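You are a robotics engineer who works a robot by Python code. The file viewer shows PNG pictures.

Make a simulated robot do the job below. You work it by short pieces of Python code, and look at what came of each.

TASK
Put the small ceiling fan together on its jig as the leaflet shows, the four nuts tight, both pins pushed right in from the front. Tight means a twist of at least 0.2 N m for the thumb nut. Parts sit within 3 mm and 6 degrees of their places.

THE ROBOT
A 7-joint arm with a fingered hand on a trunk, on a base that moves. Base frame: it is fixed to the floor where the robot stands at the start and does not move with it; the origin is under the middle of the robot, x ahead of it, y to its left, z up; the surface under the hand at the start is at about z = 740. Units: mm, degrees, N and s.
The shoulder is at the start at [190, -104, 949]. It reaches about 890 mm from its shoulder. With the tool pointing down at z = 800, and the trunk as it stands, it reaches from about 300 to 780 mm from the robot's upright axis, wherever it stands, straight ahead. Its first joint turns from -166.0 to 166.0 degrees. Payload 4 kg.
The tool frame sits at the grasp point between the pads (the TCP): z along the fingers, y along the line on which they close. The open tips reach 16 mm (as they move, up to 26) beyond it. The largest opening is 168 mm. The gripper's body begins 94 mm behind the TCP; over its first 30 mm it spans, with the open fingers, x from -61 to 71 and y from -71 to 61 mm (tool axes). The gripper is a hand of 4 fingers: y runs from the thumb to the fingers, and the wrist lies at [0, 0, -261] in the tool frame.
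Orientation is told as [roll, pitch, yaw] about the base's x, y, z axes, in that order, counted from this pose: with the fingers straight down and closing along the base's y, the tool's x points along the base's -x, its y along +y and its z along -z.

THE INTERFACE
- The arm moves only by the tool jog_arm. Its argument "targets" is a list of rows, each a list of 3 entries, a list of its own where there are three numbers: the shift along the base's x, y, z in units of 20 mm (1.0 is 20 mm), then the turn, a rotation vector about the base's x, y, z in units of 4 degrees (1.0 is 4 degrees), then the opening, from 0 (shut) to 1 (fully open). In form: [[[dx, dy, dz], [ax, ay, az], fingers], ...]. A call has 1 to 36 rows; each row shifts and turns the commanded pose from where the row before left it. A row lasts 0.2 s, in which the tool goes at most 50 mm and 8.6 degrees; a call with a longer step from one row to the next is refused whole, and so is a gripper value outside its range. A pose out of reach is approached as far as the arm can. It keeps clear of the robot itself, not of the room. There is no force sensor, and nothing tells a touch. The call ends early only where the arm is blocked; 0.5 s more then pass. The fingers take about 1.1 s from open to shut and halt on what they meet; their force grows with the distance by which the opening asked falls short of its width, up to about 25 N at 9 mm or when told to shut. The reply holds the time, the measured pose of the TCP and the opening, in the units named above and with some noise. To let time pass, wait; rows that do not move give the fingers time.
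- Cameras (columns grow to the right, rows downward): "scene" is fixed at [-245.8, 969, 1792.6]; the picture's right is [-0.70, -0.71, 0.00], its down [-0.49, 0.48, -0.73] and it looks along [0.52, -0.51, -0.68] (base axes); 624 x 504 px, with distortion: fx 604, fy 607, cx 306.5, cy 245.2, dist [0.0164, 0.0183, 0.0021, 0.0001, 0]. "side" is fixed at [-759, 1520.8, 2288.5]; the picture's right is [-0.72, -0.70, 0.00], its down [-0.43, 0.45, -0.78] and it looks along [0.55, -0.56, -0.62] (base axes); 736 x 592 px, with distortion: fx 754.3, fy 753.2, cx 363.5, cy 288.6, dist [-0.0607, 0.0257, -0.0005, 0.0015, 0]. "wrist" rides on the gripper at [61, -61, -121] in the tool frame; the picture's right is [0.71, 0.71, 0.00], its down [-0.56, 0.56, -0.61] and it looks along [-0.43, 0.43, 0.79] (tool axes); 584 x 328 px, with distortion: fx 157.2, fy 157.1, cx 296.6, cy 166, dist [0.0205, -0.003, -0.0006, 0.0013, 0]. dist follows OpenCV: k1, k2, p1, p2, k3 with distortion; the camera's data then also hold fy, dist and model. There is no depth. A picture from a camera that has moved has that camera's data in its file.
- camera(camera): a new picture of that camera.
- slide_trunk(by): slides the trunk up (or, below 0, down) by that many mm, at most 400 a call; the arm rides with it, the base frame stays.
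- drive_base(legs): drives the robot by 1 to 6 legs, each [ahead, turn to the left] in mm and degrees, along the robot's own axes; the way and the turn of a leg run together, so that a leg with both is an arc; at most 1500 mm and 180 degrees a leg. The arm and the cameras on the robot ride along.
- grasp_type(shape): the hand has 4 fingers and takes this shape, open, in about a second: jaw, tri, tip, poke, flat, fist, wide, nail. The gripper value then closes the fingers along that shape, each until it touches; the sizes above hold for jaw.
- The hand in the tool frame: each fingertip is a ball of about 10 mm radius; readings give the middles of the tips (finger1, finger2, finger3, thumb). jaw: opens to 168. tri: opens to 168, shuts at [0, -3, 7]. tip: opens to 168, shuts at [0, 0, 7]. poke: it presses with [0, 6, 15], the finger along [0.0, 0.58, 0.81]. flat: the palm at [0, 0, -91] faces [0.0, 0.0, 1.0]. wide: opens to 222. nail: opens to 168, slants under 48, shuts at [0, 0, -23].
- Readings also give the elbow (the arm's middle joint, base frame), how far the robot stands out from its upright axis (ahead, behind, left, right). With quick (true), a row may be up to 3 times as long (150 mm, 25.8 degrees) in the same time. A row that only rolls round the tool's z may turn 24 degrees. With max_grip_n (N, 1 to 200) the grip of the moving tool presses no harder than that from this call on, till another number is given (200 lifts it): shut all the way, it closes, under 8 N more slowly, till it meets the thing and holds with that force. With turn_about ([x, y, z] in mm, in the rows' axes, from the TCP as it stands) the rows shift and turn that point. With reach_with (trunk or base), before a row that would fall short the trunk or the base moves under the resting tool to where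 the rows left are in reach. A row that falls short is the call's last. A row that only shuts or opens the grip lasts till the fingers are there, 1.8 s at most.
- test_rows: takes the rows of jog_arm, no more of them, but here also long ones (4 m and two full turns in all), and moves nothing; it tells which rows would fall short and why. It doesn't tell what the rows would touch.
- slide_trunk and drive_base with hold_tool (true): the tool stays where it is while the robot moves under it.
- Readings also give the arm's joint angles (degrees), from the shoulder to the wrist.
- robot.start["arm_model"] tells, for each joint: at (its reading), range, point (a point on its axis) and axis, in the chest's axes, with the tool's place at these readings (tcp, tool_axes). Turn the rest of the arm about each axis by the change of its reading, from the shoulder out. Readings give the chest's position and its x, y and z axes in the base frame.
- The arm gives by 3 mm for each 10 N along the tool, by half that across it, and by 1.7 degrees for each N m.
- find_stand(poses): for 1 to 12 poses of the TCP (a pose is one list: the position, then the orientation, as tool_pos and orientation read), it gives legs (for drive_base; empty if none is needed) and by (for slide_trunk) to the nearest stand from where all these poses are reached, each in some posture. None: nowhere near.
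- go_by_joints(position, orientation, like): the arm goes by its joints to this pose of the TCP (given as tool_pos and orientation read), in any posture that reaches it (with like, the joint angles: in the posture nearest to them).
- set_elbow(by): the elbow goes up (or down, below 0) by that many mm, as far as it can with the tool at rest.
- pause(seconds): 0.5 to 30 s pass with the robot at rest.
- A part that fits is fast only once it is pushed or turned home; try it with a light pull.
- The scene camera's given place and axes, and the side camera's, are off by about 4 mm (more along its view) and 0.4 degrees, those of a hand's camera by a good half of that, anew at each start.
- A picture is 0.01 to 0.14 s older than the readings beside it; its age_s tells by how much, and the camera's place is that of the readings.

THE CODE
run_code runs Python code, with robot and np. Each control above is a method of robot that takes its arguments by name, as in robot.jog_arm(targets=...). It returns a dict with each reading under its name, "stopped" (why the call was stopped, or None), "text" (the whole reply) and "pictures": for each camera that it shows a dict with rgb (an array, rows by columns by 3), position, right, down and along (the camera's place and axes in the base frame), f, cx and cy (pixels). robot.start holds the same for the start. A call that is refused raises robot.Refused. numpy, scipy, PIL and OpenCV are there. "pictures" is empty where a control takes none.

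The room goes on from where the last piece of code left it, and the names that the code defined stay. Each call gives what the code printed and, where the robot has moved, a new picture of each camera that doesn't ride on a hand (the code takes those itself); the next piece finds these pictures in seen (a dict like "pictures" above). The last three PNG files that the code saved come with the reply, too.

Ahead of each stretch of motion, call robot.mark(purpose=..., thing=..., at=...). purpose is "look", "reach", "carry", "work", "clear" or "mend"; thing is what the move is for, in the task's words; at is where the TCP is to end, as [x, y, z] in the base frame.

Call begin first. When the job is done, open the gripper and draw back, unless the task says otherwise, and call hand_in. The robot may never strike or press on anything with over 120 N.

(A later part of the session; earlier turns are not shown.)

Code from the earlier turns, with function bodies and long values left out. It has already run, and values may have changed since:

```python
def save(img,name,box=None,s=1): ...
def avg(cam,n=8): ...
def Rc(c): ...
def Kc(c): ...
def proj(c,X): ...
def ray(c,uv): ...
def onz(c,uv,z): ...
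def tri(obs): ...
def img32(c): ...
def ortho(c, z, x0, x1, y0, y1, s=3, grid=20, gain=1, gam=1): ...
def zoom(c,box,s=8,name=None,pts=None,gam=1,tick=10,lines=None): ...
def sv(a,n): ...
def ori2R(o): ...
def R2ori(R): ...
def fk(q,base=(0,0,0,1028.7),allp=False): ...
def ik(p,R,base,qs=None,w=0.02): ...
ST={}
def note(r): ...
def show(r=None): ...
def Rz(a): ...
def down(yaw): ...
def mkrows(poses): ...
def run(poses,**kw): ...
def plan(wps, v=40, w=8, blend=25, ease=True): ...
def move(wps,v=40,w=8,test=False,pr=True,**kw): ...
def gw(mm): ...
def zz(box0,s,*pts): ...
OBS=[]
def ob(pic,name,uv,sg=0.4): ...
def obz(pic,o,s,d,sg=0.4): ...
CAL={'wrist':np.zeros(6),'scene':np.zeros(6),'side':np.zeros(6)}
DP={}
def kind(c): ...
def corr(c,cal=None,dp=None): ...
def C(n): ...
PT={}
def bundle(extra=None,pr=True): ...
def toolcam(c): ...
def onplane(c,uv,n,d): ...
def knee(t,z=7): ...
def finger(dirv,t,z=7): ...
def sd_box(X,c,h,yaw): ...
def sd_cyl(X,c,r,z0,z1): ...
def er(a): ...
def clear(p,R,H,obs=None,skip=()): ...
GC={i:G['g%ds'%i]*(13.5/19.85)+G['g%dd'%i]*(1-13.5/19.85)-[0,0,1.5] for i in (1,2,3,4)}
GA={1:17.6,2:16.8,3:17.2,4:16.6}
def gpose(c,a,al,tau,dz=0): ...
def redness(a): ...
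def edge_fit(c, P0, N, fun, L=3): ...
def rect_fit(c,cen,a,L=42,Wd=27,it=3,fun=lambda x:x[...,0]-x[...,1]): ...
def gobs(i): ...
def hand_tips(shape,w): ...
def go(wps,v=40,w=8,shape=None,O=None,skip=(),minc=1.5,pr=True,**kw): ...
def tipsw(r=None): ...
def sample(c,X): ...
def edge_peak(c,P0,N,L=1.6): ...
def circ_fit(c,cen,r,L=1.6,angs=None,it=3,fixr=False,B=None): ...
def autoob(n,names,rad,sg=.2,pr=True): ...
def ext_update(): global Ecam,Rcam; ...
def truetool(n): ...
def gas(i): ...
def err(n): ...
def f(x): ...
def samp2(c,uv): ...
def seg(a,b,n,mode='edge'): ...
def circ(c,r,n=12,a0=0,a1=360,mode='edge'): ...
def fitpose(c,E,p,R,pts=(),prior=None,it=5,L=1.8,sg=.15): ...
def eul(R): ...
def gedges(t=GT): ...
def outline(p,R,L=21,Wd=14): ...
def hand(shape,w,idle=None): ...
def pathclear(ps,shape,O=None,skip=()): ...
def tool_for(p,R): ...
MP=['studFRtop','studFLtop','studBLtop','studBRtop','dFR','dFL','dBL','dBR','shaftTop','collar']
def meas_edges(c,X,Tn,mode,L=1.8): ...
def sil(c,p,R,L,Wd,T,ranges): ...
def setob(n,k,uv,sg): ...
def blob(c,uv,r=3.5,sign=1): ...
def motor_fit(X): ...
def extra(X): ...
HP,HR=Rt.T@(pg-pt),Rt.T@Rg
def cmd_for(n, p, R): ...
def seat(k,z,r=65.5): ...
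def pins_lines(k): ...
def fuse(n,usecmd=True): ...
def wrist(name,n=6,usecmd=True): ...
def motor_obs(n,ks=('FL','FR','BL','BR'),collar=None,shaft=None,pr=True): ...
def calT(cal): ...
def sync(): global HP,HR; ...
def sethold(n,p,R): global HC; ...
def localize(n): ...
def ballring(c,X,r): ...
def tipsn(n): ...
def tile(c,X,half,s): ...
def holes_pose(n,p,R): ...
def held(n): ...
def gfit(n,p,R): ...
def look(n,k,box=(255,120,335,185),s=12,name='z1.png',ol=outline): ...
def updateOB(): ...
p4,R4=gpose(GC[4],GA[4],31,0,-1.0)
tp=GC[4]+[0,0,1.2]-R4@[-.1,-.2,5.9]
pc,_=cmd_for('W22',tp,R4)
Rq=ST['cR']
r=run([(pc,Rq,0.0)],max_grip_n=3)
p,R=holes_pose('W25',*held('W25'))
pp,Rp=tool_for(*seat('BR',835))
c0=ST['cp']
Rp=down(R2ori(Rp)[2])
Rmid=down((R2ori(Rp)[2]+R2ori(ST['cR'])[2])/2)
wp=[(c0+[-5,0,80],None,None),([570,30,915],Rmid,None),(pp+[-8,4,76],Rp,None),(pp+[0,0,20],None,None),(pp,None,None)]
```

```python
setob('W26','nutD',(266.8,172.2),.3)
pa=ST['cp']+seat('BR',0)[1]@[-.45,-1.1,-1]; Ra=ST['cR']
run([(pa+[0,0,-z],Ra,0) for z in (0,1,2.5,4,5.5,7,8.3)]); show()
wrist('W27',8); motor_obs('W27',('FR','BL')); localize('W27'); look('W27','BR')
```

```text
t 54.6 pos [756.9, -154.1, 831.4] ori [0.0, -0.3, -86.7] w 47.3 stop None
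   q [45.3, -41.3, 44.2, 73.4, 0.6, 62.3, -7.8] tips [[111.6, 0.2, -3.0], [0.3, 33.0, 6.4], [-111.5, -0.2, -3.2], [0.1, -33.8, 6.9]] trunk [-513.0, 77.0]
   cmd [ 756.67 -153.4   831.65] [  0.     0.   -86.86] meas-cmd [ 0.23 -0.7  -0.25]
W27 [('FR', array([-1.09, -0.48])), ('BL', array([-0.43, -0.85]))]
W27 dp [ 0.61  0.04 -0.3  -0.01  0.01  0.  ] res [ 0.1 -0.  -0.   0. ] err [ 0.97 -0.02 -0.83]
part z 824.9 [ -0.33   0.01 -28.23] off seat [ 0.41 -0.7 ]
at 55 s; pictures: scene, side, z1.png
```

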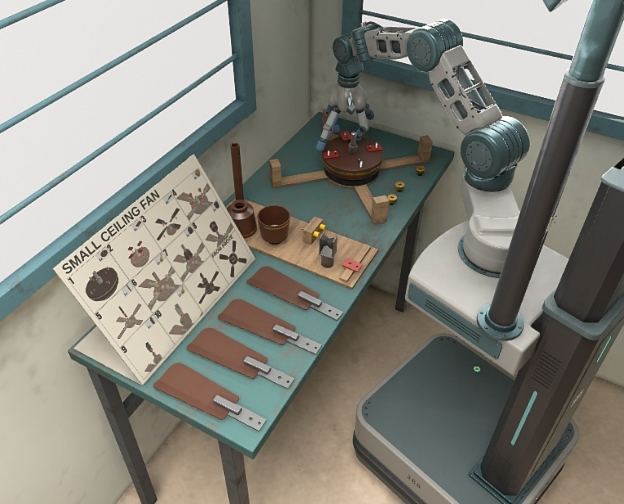

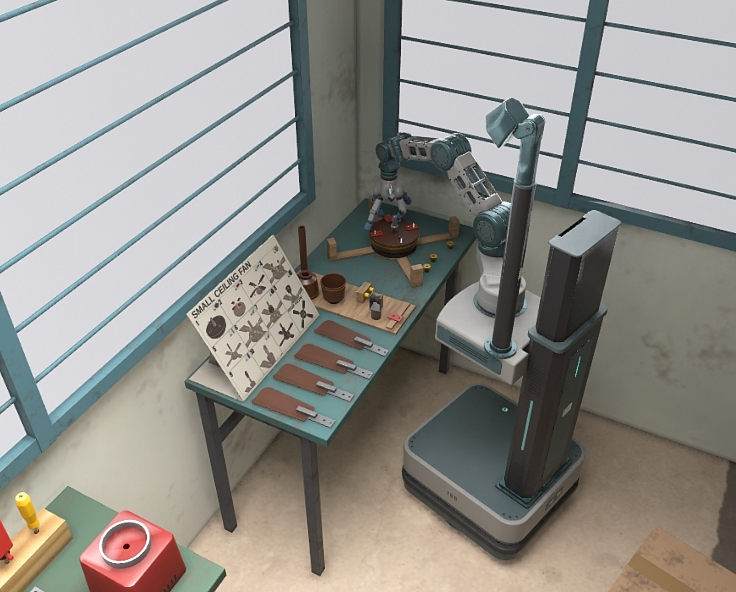

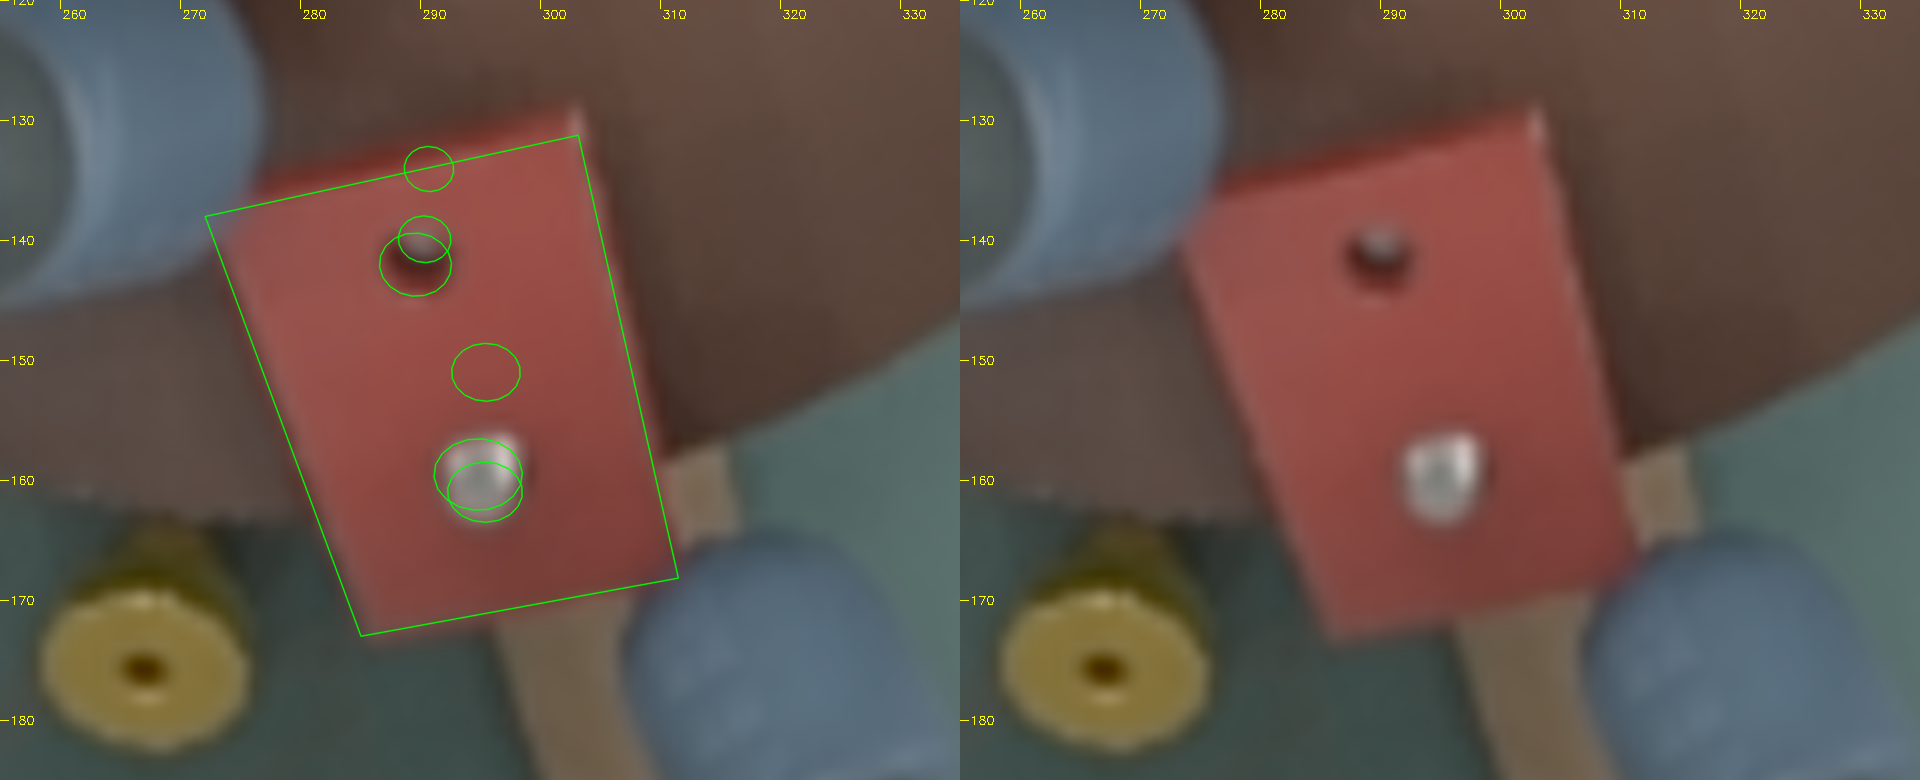

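```python
setob('W27','nutD',(267,175.7),.3)
pa=ST['cp']+seat('BR',0)[1]@[-.4,.35,-.8]
run([(pa+[0,0,-z],Ra,0) for z in (0,1.5,3,3)]); pa=ST['cp']
wrist('W28',4)
robot.mark(purpose='clear',thing='gasket',at=(pa+[0,0,80]).round(1).tolist())
run([(pa,Ra,gw(58))]); show(); ST['held']=None
wrist('W29',6); motor_obs('W29',('FR','BL')); localize('W29')
sv(np.hstack([zoom(C('W28'),(255,120,335,185),12,gam=.7),zoom(C('W29'),(255,120,335,185),12,gam=.7,lines=outline(*seat('BR',813)))]),'z1.png')
```

```text
t 56.7 pos [756.6, -153.4, 826.1] ori [0.0, -0.3, -86.7] w 57.6 stop None
   q [45.4, -41.4, 44.6, 73.8, 0.5, 61.6, -7.7] tips [[123.2, -0.6, -12.6], [0.5, 38.6, 7.2], [-123.2, -0.1, -12.4], [-0.3, -38.0, 7.4]] trunk [-513.0, 77.0]
   cmd [ 756.49 -152.91  827.85] [  0.     0.   -86.86] meas-cmd [ 0.11 -0.49 -1.75]
W29 [('FR', array([-0.79, -0.  ])), ('BL', array([ 0.39, -0.44]))]
W29 dp [ 0.22 -0.13 -0.79 -0.    0.01  0.  ] res [ 0.1 -0.1 -0.1  0. ] err [ 0.64 -0.29 -1.43]
at 57 s; pictures: scene, side, z1.png
```

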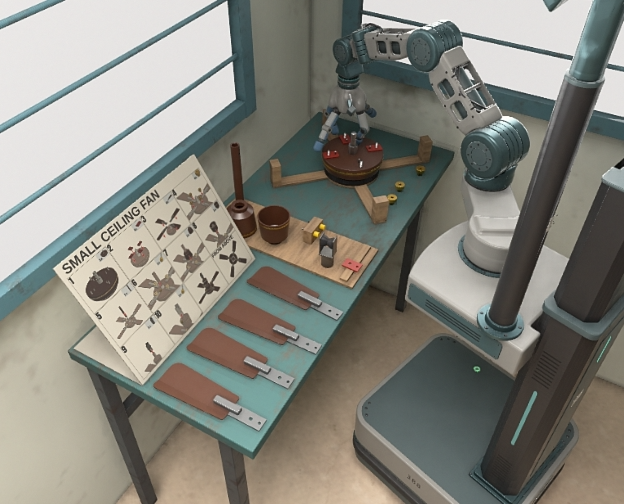

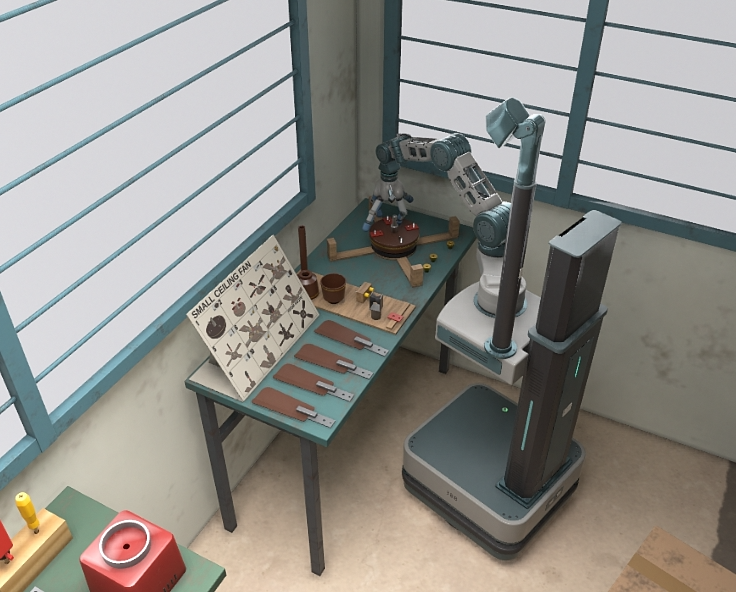

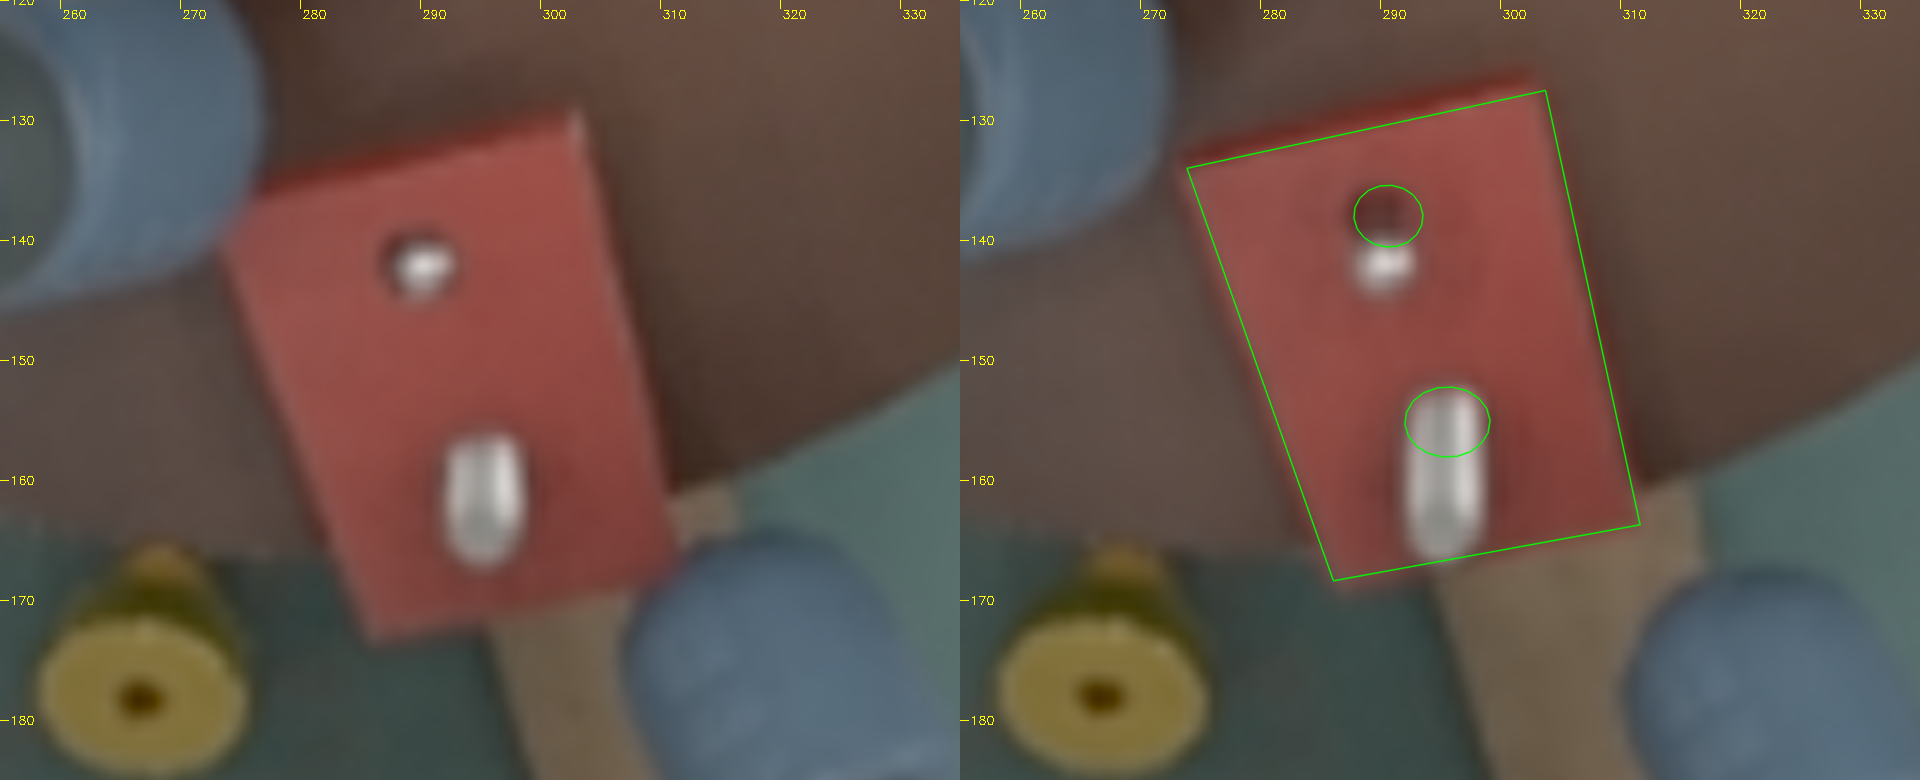

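```python
p,R=holes_pose('W24',GC[3]+[1.5,0,1.2],Rz(GA[3])); GC[3]=p-[0,0,1.2]; GA[3]=eul(R)[2]; print(GC[3],GA[3])
p3,R3=gpose(GC[3],GA[3],-33.4,0,-.3)
robot.mark(purpose='reach',thing='gasket',at=p3.round(1).tolist())
c0=ST['cp']
wp=[(c0+[0,0,82],None,None),([560,30,912],R3,gw(57)),(p3+[-6,0,95],None,None),(p3+[0,0,16],None,None)]
go(wp,v=[30,45,45,30],shape='tip',skip=('motor',))
wrist('W30',8); p,R=holes_pose('W30',GC[3]+[0,0,1.2],Rz(GA[3]))
zoom(C('W30'),(205,85,385,200),8,'z1.png',lines=outline(p,R)+[ballring(C('W30'),x,9.2) for x in tipsn('W30')[[1,3]]],gam=.8)
```

```text
holes W24 spacing 20.05 shift [-0.49  0.13  0.  ] turn -3.28
[421.95 174.2  760.65] 13.80126855143519
clearance (np.float64(12.7), 'collar', 0)
t 60.8 pos [420.1, 174.6, 783.7] ori [0.1, -0.1, -109.7] w 56.0 stop None
   q [21.0, -87.2, 10.9, 140.1, 0.1, 29.1, 85.8] tips [[124.1, 0.0, -13.1], [-0.4, 38.0, 6.6], [-124.9, -0.6, -12.0], [-0.3, -38.2, 7.4]] trunk [-513.0, 77.0]
   cmd [421.95 174.2  783.35] [   0.     0.  -109.6] meas-cmd [-1.85  0.4   0.35]
  holes W30 spacing 19.9 shift [0.77 0.03 0.  ] turn 0.57
at 61 s; pictures: scene, side, z1.png
```

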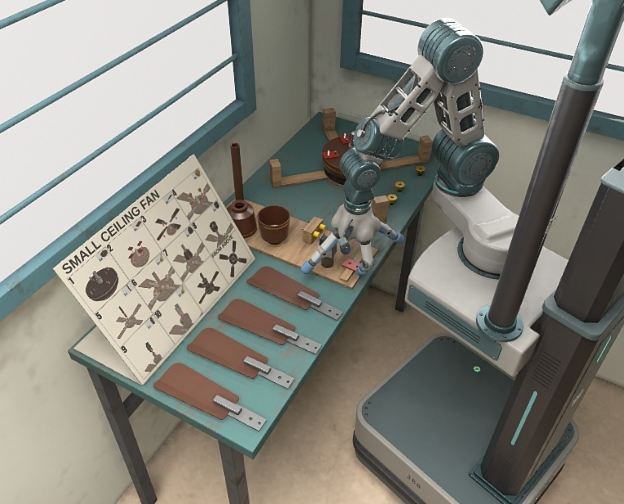

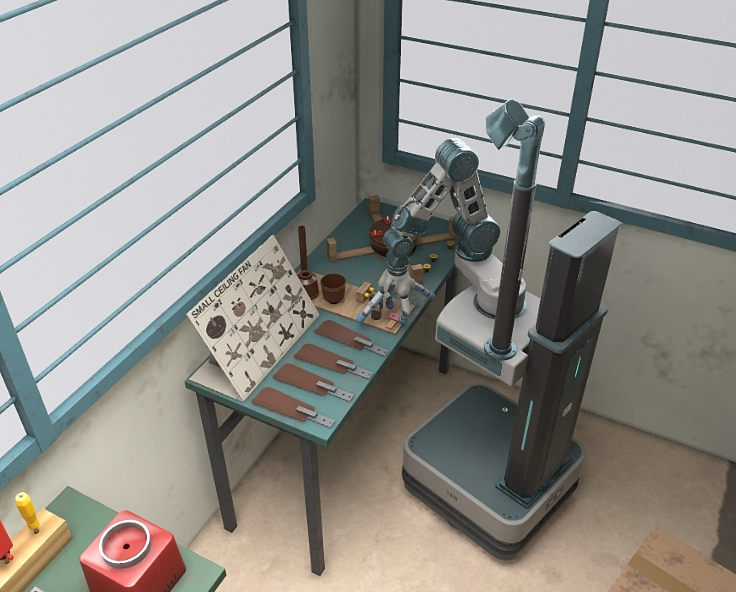

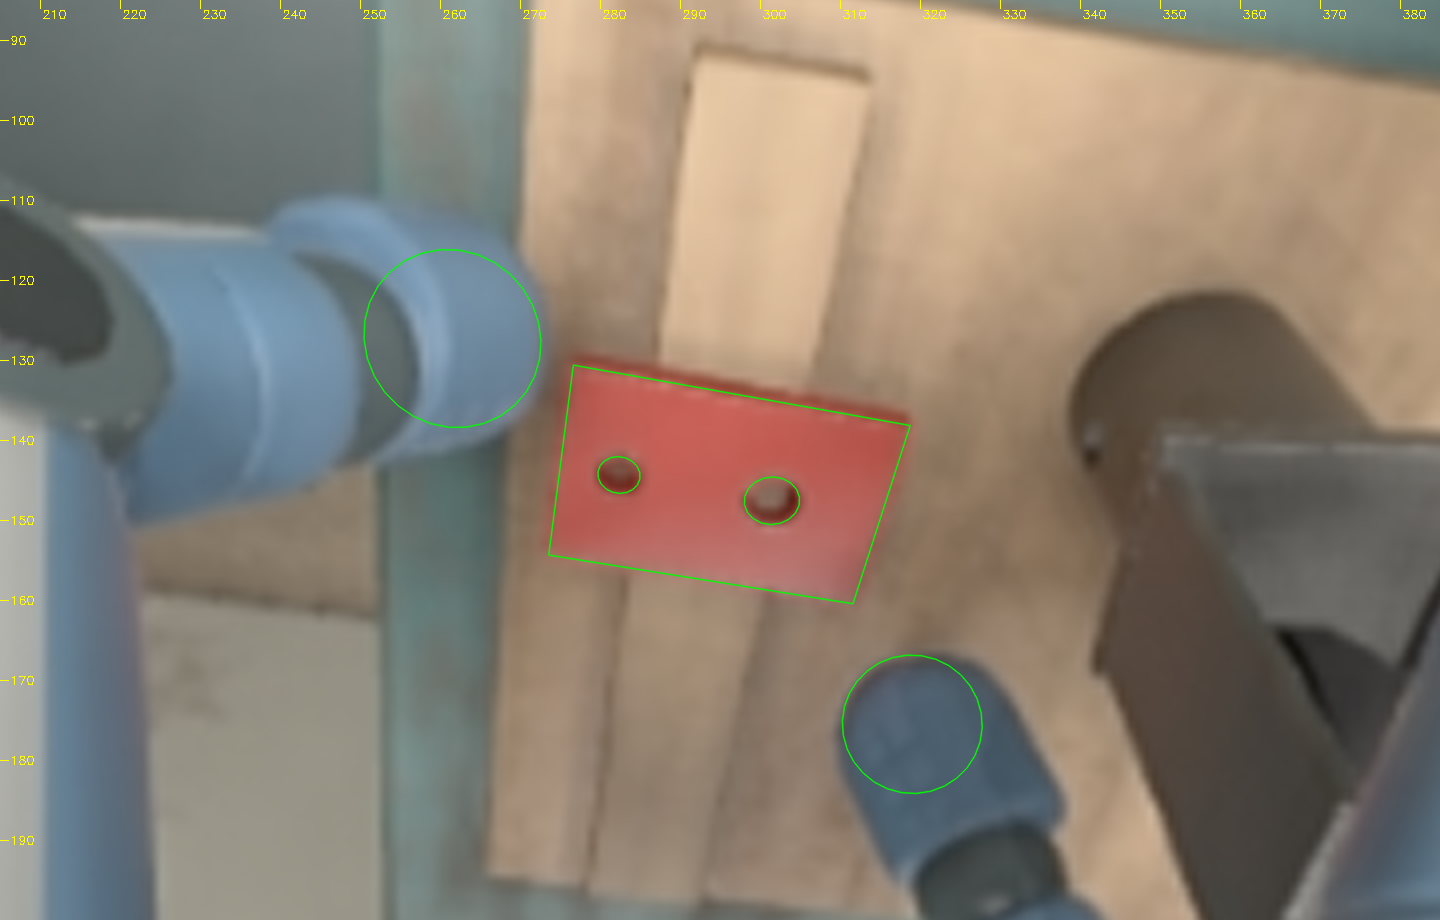

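```python
R3=down(eul(R)[2]-33.4-90); tp=p-R3@[-.1,-.4,5.7]
pc,Rq=cmd_for('W30',tp,R3); Rq=down(R2ori(Rq)[2]); print(pc)
go([(pc,Rq,None)],v=8)
r=run([(pc,Rq,0.0)],max_grip_n=3); show(r)
wrist('W31',6); p,R=holes_pose('W31',p,R); sethold('W31',p,R); print(HP)
robot.mark(purpose='carry',thing='gasket',at=(seat('FL',827)[0]).round(1).tolist())
go([(pc+[0,0,24],None,None)],v=10)
wrist('W32',6)
p,R=holes_pose('W32',*held('W32')); gfit('W32',p,R); sethold('W32',p,R)
sv(np.hstack([zoom(C('W31'),(245,105,345,195),9),zoom(C('W32'),(245,105,345,195),9,lines=outline(*held('W32')))]),'z1.png')
```

```text
[423.86 174.29 767.59]
t 61.7 pos [424.6, 172.9, 766.5] ori [0.0, -0.1, -109.2] w 56.0 stop None
   q [22.5, -88.1, 14.7, 139.1, 0.1, 26.2, 84.8] tips [[124.1, 0.0, -13.1], [-0.4, 38.0, 6.6], [-124.9, -0.6, -12.0], [-0.3, -38.2, 7.4]] trunk [-510.0, 80.0]
   cmd [423.86 174.29 767.59] [   0.      0.   -108.96] meas-cmd [ 0.74 -1.39 -1.09]
t 62.9 pos [424.7, 172.8, 766.5] ori [0.0, 0.0, -109.2] w 46.9 stop None
   q [22.5, -88.1, 14.7, 139.1, 0.1, 26.2, 84.7] tips [[115.9, 0.9, -6.1], [-0.6, 32.9, 7.3], [-115.4, 0.3, -6.1], [-0.3, -33.6, 7.2]] trunk [-510.0, 80.0]
   cmd [423.86 174.29 767.59] [   0.      0.   -108.96] meas-cmd [ 0.84 -1.49 -1.09]
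  holes W31 spacing 19.97 shift [ 1.21 -1.39  0.  ] turn -0.04
[-0.27 -0.03  5.37]
t 64.0 pos [422.5, 171.9, 790.3] ori [0.0, 0.0, -109.2] w 46.9 stop None
   q [24.0, -89.7, 10.0, 137.8, 0.1, 32.3, 84.8] tips [[116.9, 0.0, -6.7], [-0.6, 32.9, 7.3], [-111.8, 0.6, -3.8], [-0.3, -33.6, 7.2]] trunk [-510.0, 80.0]
   cmd [423.86 174.29 791.59] [   0.      0.   -108.96] meas-cmd [-1.36 -2.39 -1.29]
  holes W32 spacing 20.04 shift [0.05 0.04 0.  ] turn -0.49
  free fit W32 [-0.28  1.89  2.03] [ 0.58 -1.96  1.23] 0.26 [0.09 0.22 0.35 0.49 1.02 0.65]
at 64 s; pictures: scene, side, z1.png
```

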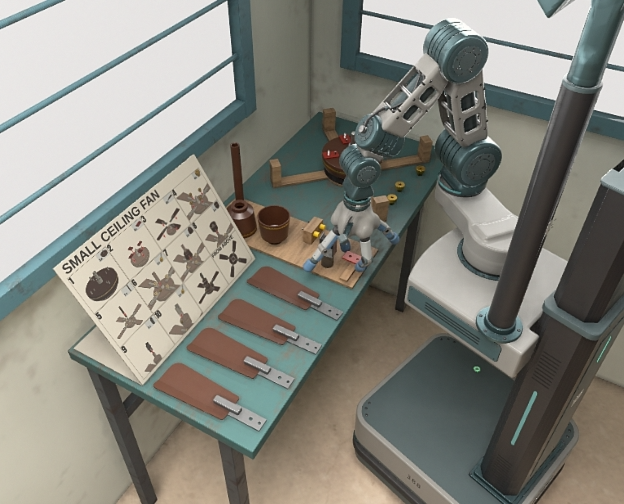

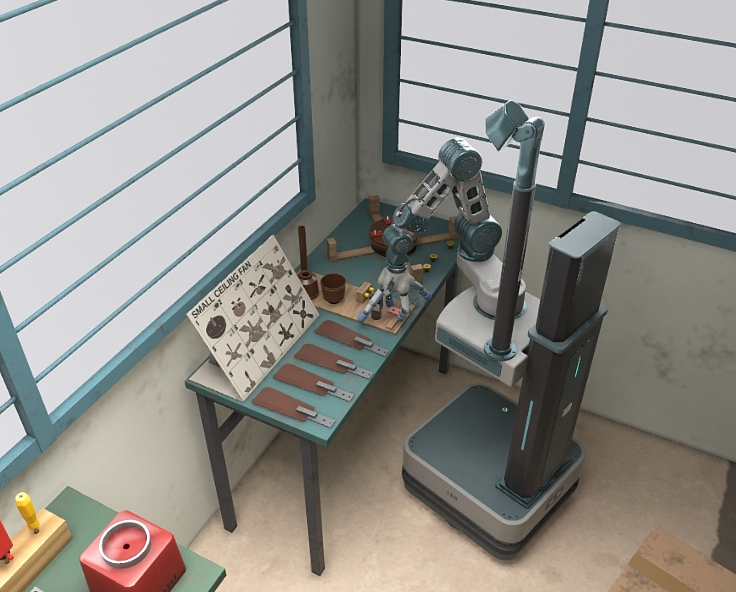

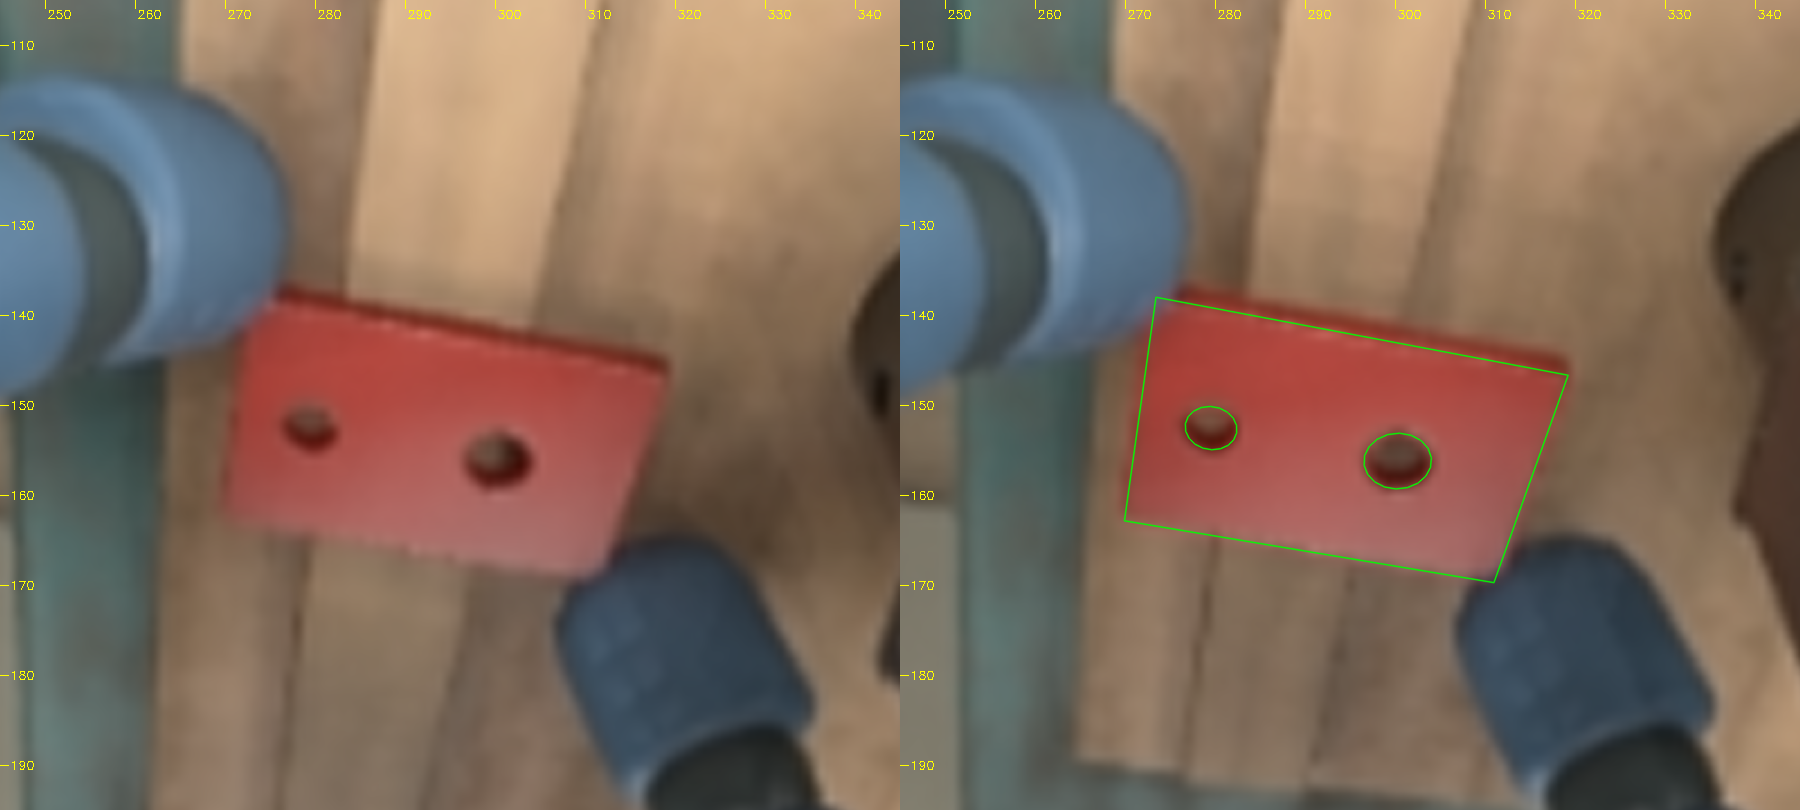

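```python
ST['held']=47
pp,Rp=tool_for(*seat('FL',835)); print(pp,R2ori(Rp),clear(pp+[0,0,-13.5],Rp,hand('tipa',56))[:4])
c0=ST['cp']; Rp=down(R2ori(Rp)[2]); Rmid=down((R2ori(Rp)[2]+R2ori(ST['cR'])[2])/2)
wp=[(c0+[0,-3,78],None,None),([530,40,900],Rmid,None),(pp+[-10,8,55],Rp,None),(pp+[0,0,20],None,None),(pp,None,None)]
go(wp,v=[25,40,40,25,12],shape='tipa')
wrist('W33',8); look('W33','FL')
zoom(C('W33'),(100,0,450,240),4,'z2.png',pts=[PT[x] for x in MP],gam=.7)
```

```text
[641.44 -90.58 840.37] [ 0.02 -0.01 28.65] [(np.float64(0.1), 'motor'), (np.float64(2.7), 'stud0'), (np.float64(13.4), 'collar'), (np.float64(17.0), 'shaft')]
clearance (np.float64(5.7), 'stud0', 71)
t 69.5 pos [641.0, -91.2, 838.3] ori [0.0, 0.1, 28.8] w 46.9 stop None
   q [51.6, -57.3, 22.9, 106.8, -0.1, 50.5, -113.0] tips [[116.9, 0.0, -6.7], [-0.6, 32.9, 7.3], [-111.9, 0.0, -2.3], [-0.3, -33.6, 7.2]] trunk [-513.0, 77.0]
   cmd [641.44 -90.58 840.37] [ 0.    0.   28.65] meas-cmd [-0.44 -0.62 -2.07]
part z 833.8 [  0.07  -0.06 151.79] off seat [-0.14  0.42]
at 70 s; pictures: scene, side, z1.png, z2.png
```

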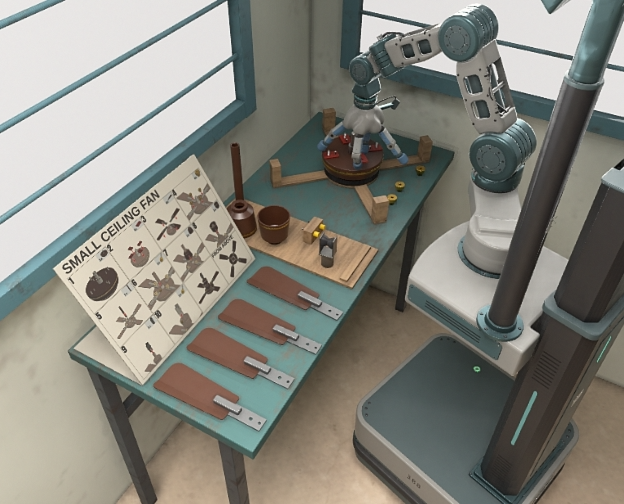

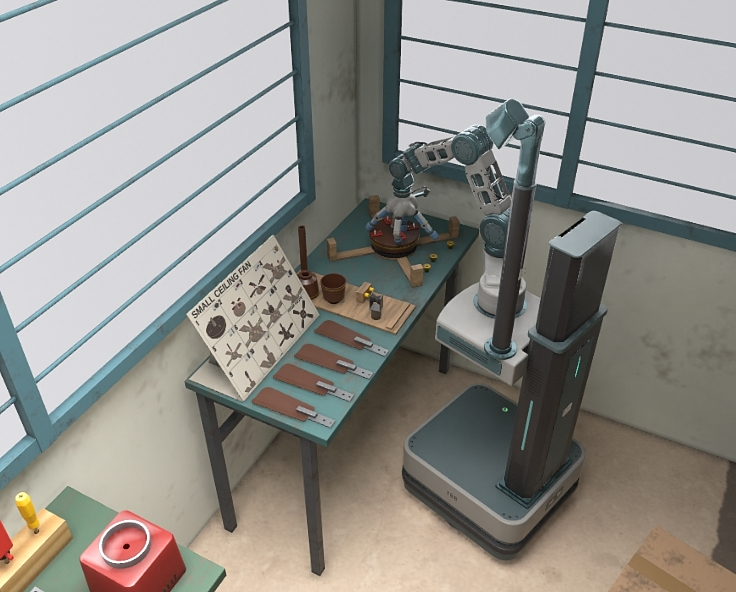

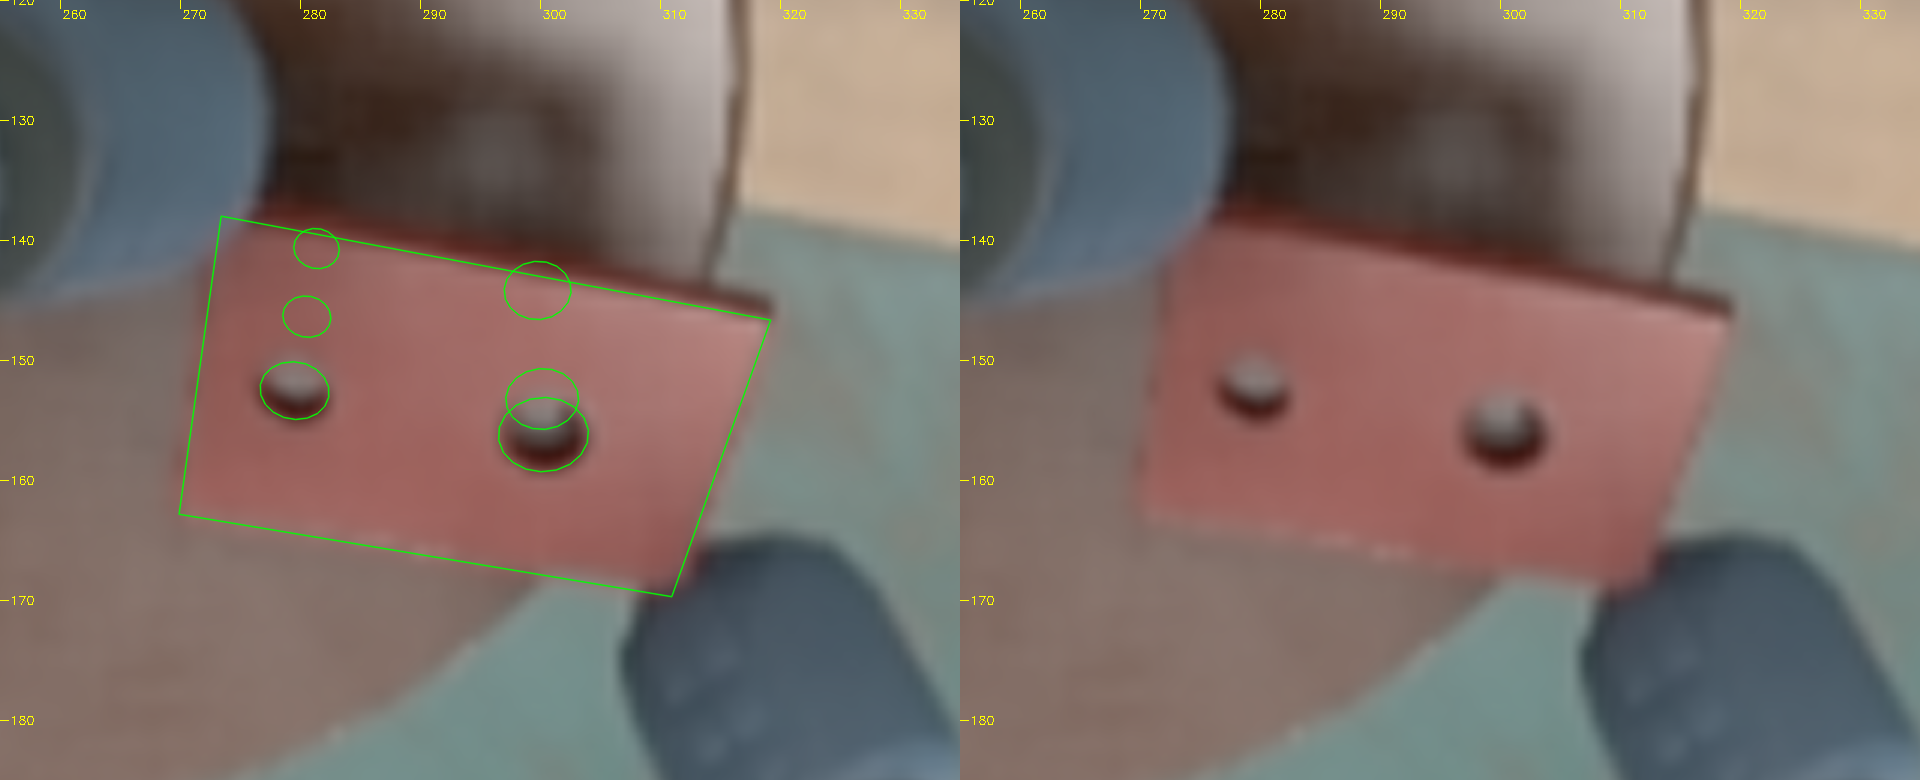

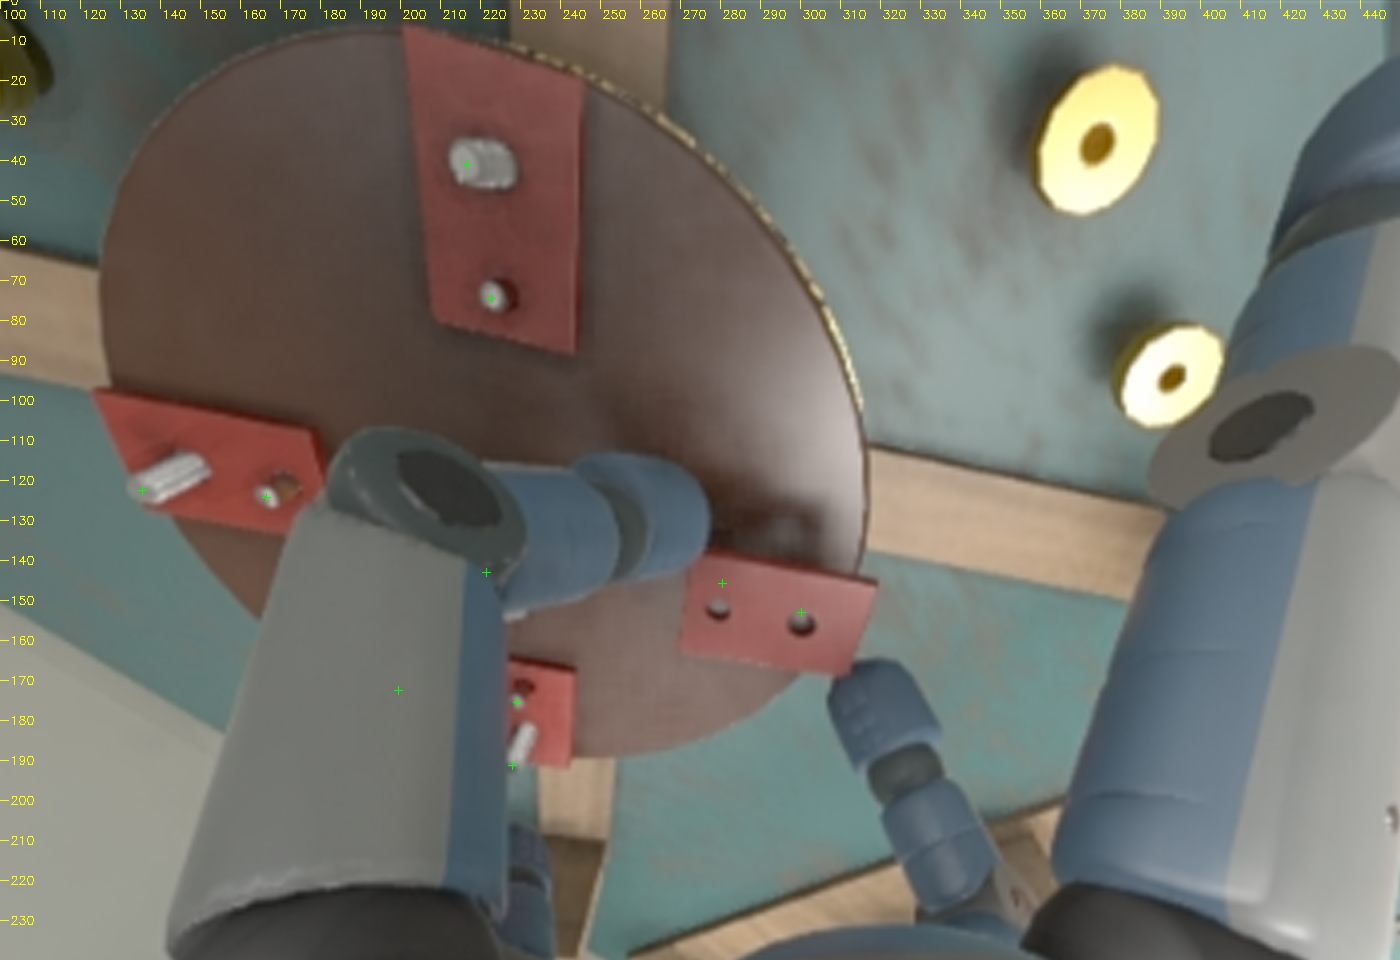

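```python
motor_obs('W33',('FR','BR','BL')); setob('W33','nutB',blob(C('W33'),(374.4,36),6.5,-1),.3); setob('W33','nutC',blob(C('W33'),(393,94.3),5,-1),.3)
bundle(extra,pr=False); sync(); cen,JA,_=motor_fit(PT); MC=cen[:2]; M3=np.r_[MC,0]; print(CAL['wrist'],cen,JA,DP['W33'],err('W33'))
pg,Rg=held('W33'); off=(pg-seat('FL',0)[0])@seat('FL',0)[1]; print(off,eul(Rg))
pa=ST['cp']+seat('FL',0)[1]@[-off[0]-.2,-off[1],-1]; Ra=ST['cR']; dz=off[2]-1-825.2
run([(pa+[0,0,-z],Ra,0) for z in np.r_[0,np.linspace(1,dz,6)]]); show()
wrist('W34',8); motor_obs('W34',('FR','BR','BL')); localize('W34'); look('W34','FL')
```

```text
W33 [('FR', array([ 0.11, -0.51])), ('BR', array([ 0.65, -0.1 ])), ('BL', array([0.38, 0.1 ]))]
[ 1.77 -0.3   3.46  0.38 -0.38  0.07] [ 699.04 -121.63  820.75] 16.63391539257744 [0.25 0.17 0.06 0.   0.03 0.02] [ 0.29 -0.28 -1.11]
[ -0.53   0.04 833.52] [  0.06  -0.06 151.72]
t 71.2 pos [641.6, -92.2, 831.7] ori [0.0, 0.1, 28.8] w 46.9 stop None
   q [51.6, -57.4, 23.7, 107.3, -0.1, 49.1, -112.9] tips [[116.9, 0.0, -6.7], [-0.6, 32.9, 7.3], [-111.9, 0.0, -2.3], [-0.3, -33.6, 7.2]] trunk [-513.0, 77.0]
   cmd [641.17 -90.39 832.04] [ 0.    0.   28.65] meas-cmd [ 0.43 -1.81 -0.34]
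W34 [('FR', array([-0.94, -0.23])), ('BR', array([-0.25, -0.22])), ('BL', array([0.29, 0.03]))]
W34 dp [-0.14  0.2  -0.06 -0.01  0.    0.02] res [ 0.6 -0.  -0.1  0.1 -0.5 -0.1] err [ 0.36 -0.41 -0.47]
part z 825.8 [  0.07  -0.12 151.71] off seat [-0.33  0.08]
at 71 s; pictures: scene, side, z1.png
```

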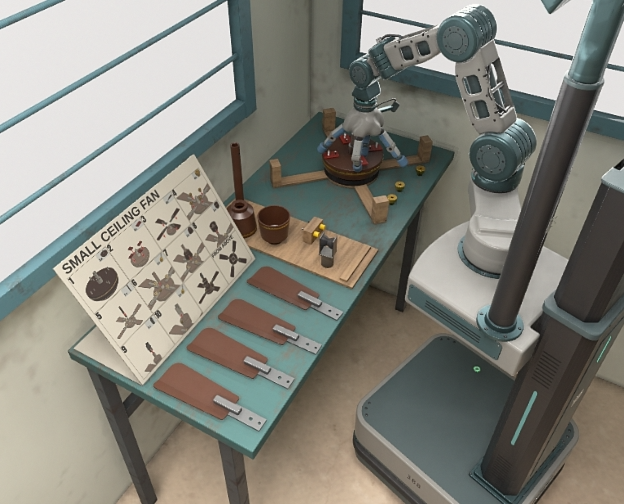

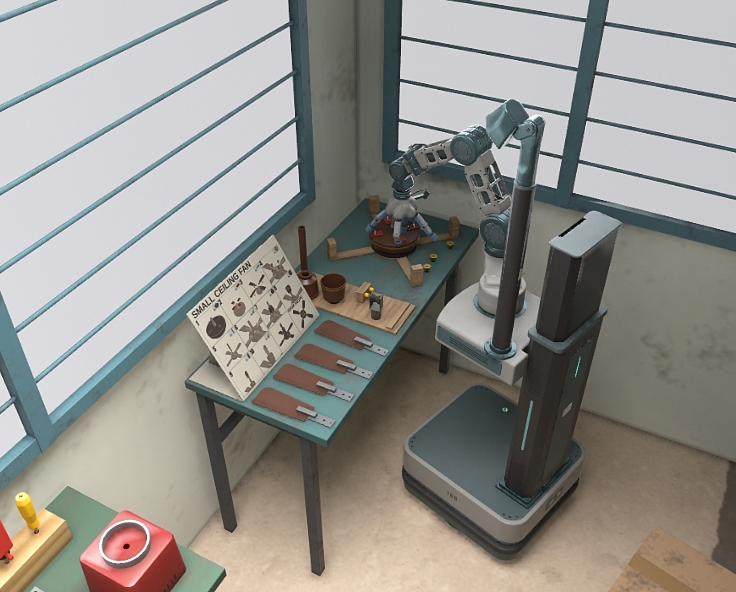

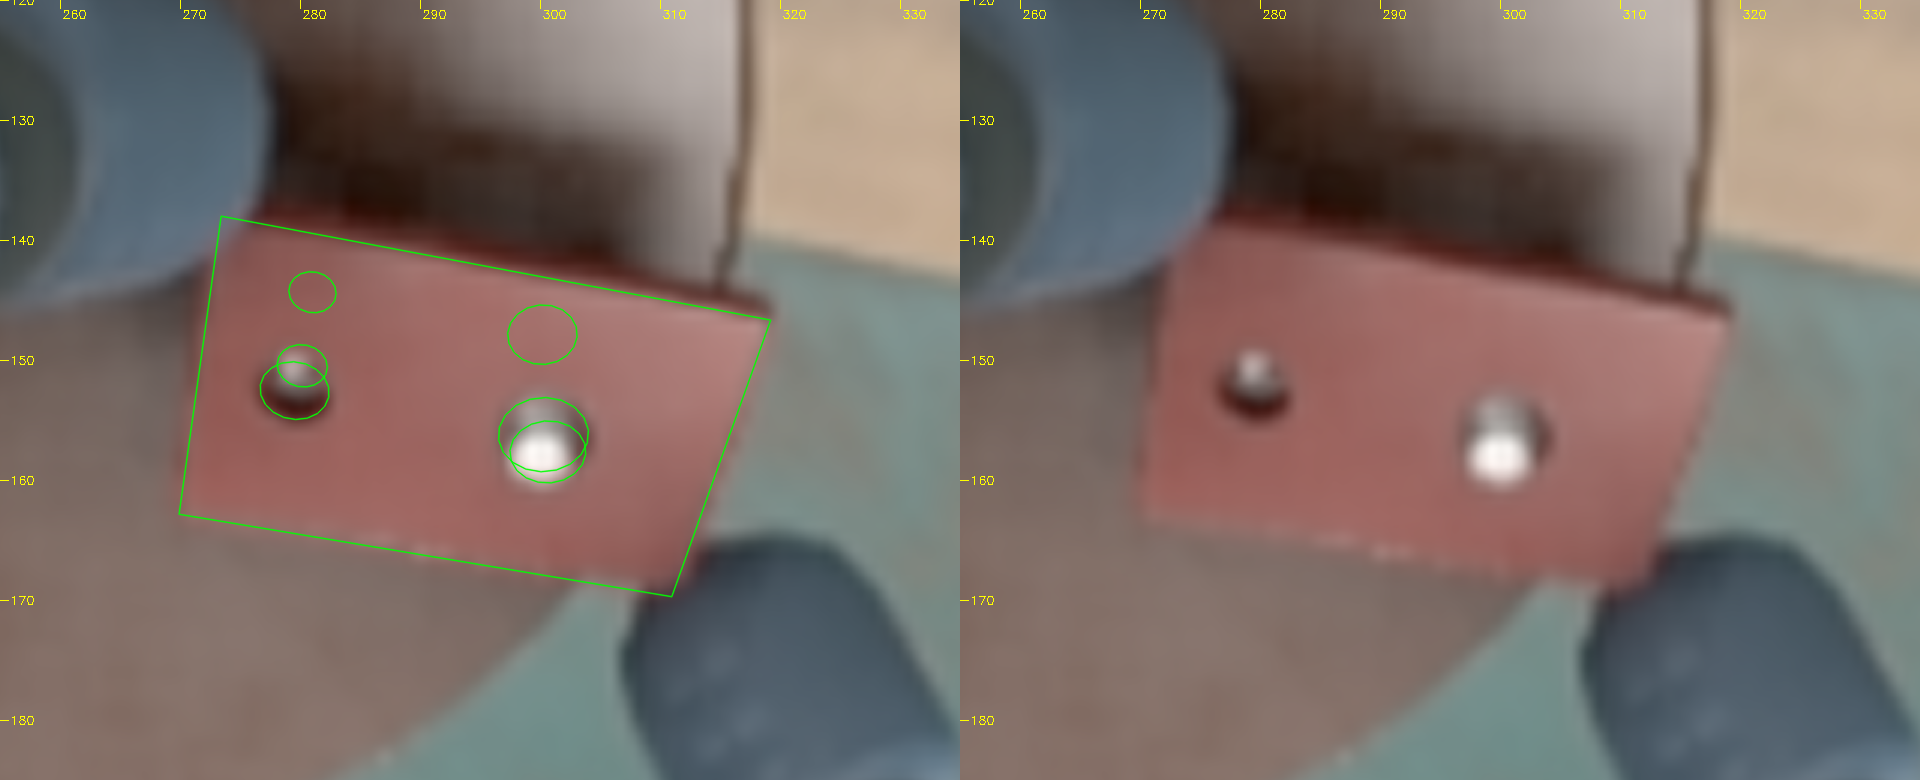

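```python
pa=ST['cp']
run([(pa+[0,0,-z],Ra,0) for z in (1.5,3,4.5,4.5)]); pa=ST['cp']
wrist('W35',4)
robot.mark(purpose='clear',thing='gasket',at=(pa+[0,0,80]).round(1).tolist())
run([(pa,Ra,gw(58))]); show(); ST['held']=None
wrist('W36',6); motor_obs('W36',('FR','BR','BL')); localize('W36')
sv(np.hstack([zoom(C('W35'),(255,120,335,185),12,gam=.7),zoom(C('W36'),(255,120,335,185),12,gam=.7,lines=outline(*seat('FL',813)))]),'z1.png')
zoom(C('W3'),(470,0,584,190),8,'z2.png')
sv(ortho(C('S0'),742,230,620,230,740,3,20),'z3.png')
```

```text
t 73.5 pos [640.5, -89.9, 827.6] ori [0.0, 0.1, 28.8] w 57.2 stop None
   q [51.4, -57.4, 24.2, 107.4, -0.1, 48.5, -112.7] tips [[122.5, 0.1, -12.1], [0.0, 37.3, 7.4], [-123.4, -0.1, -11.7], [-0.3, -38.7, 6.7]] trunk [-513.0, 77.0]
   cmd [641.17 -90.39 827.54] [ 0.    0.   28.65] meas-cmd [-0.67  0.49  0.06]
W36 [('FR', array([ 0.14, -0.86])), ('BR', array([ 0.51, -0.82])), ('BL', array([ 0.17, -0.02]))]
W36 dp [ 0.3   0.36  0.2  -0.    0.02  0.  ] res [ 0.1  0.1 -0.3  0.2  0.  -0.4] err [0.2  1.06 0.47]
at 73 s; pictures: scene, side, z1.png, z2.png, z3.png
```

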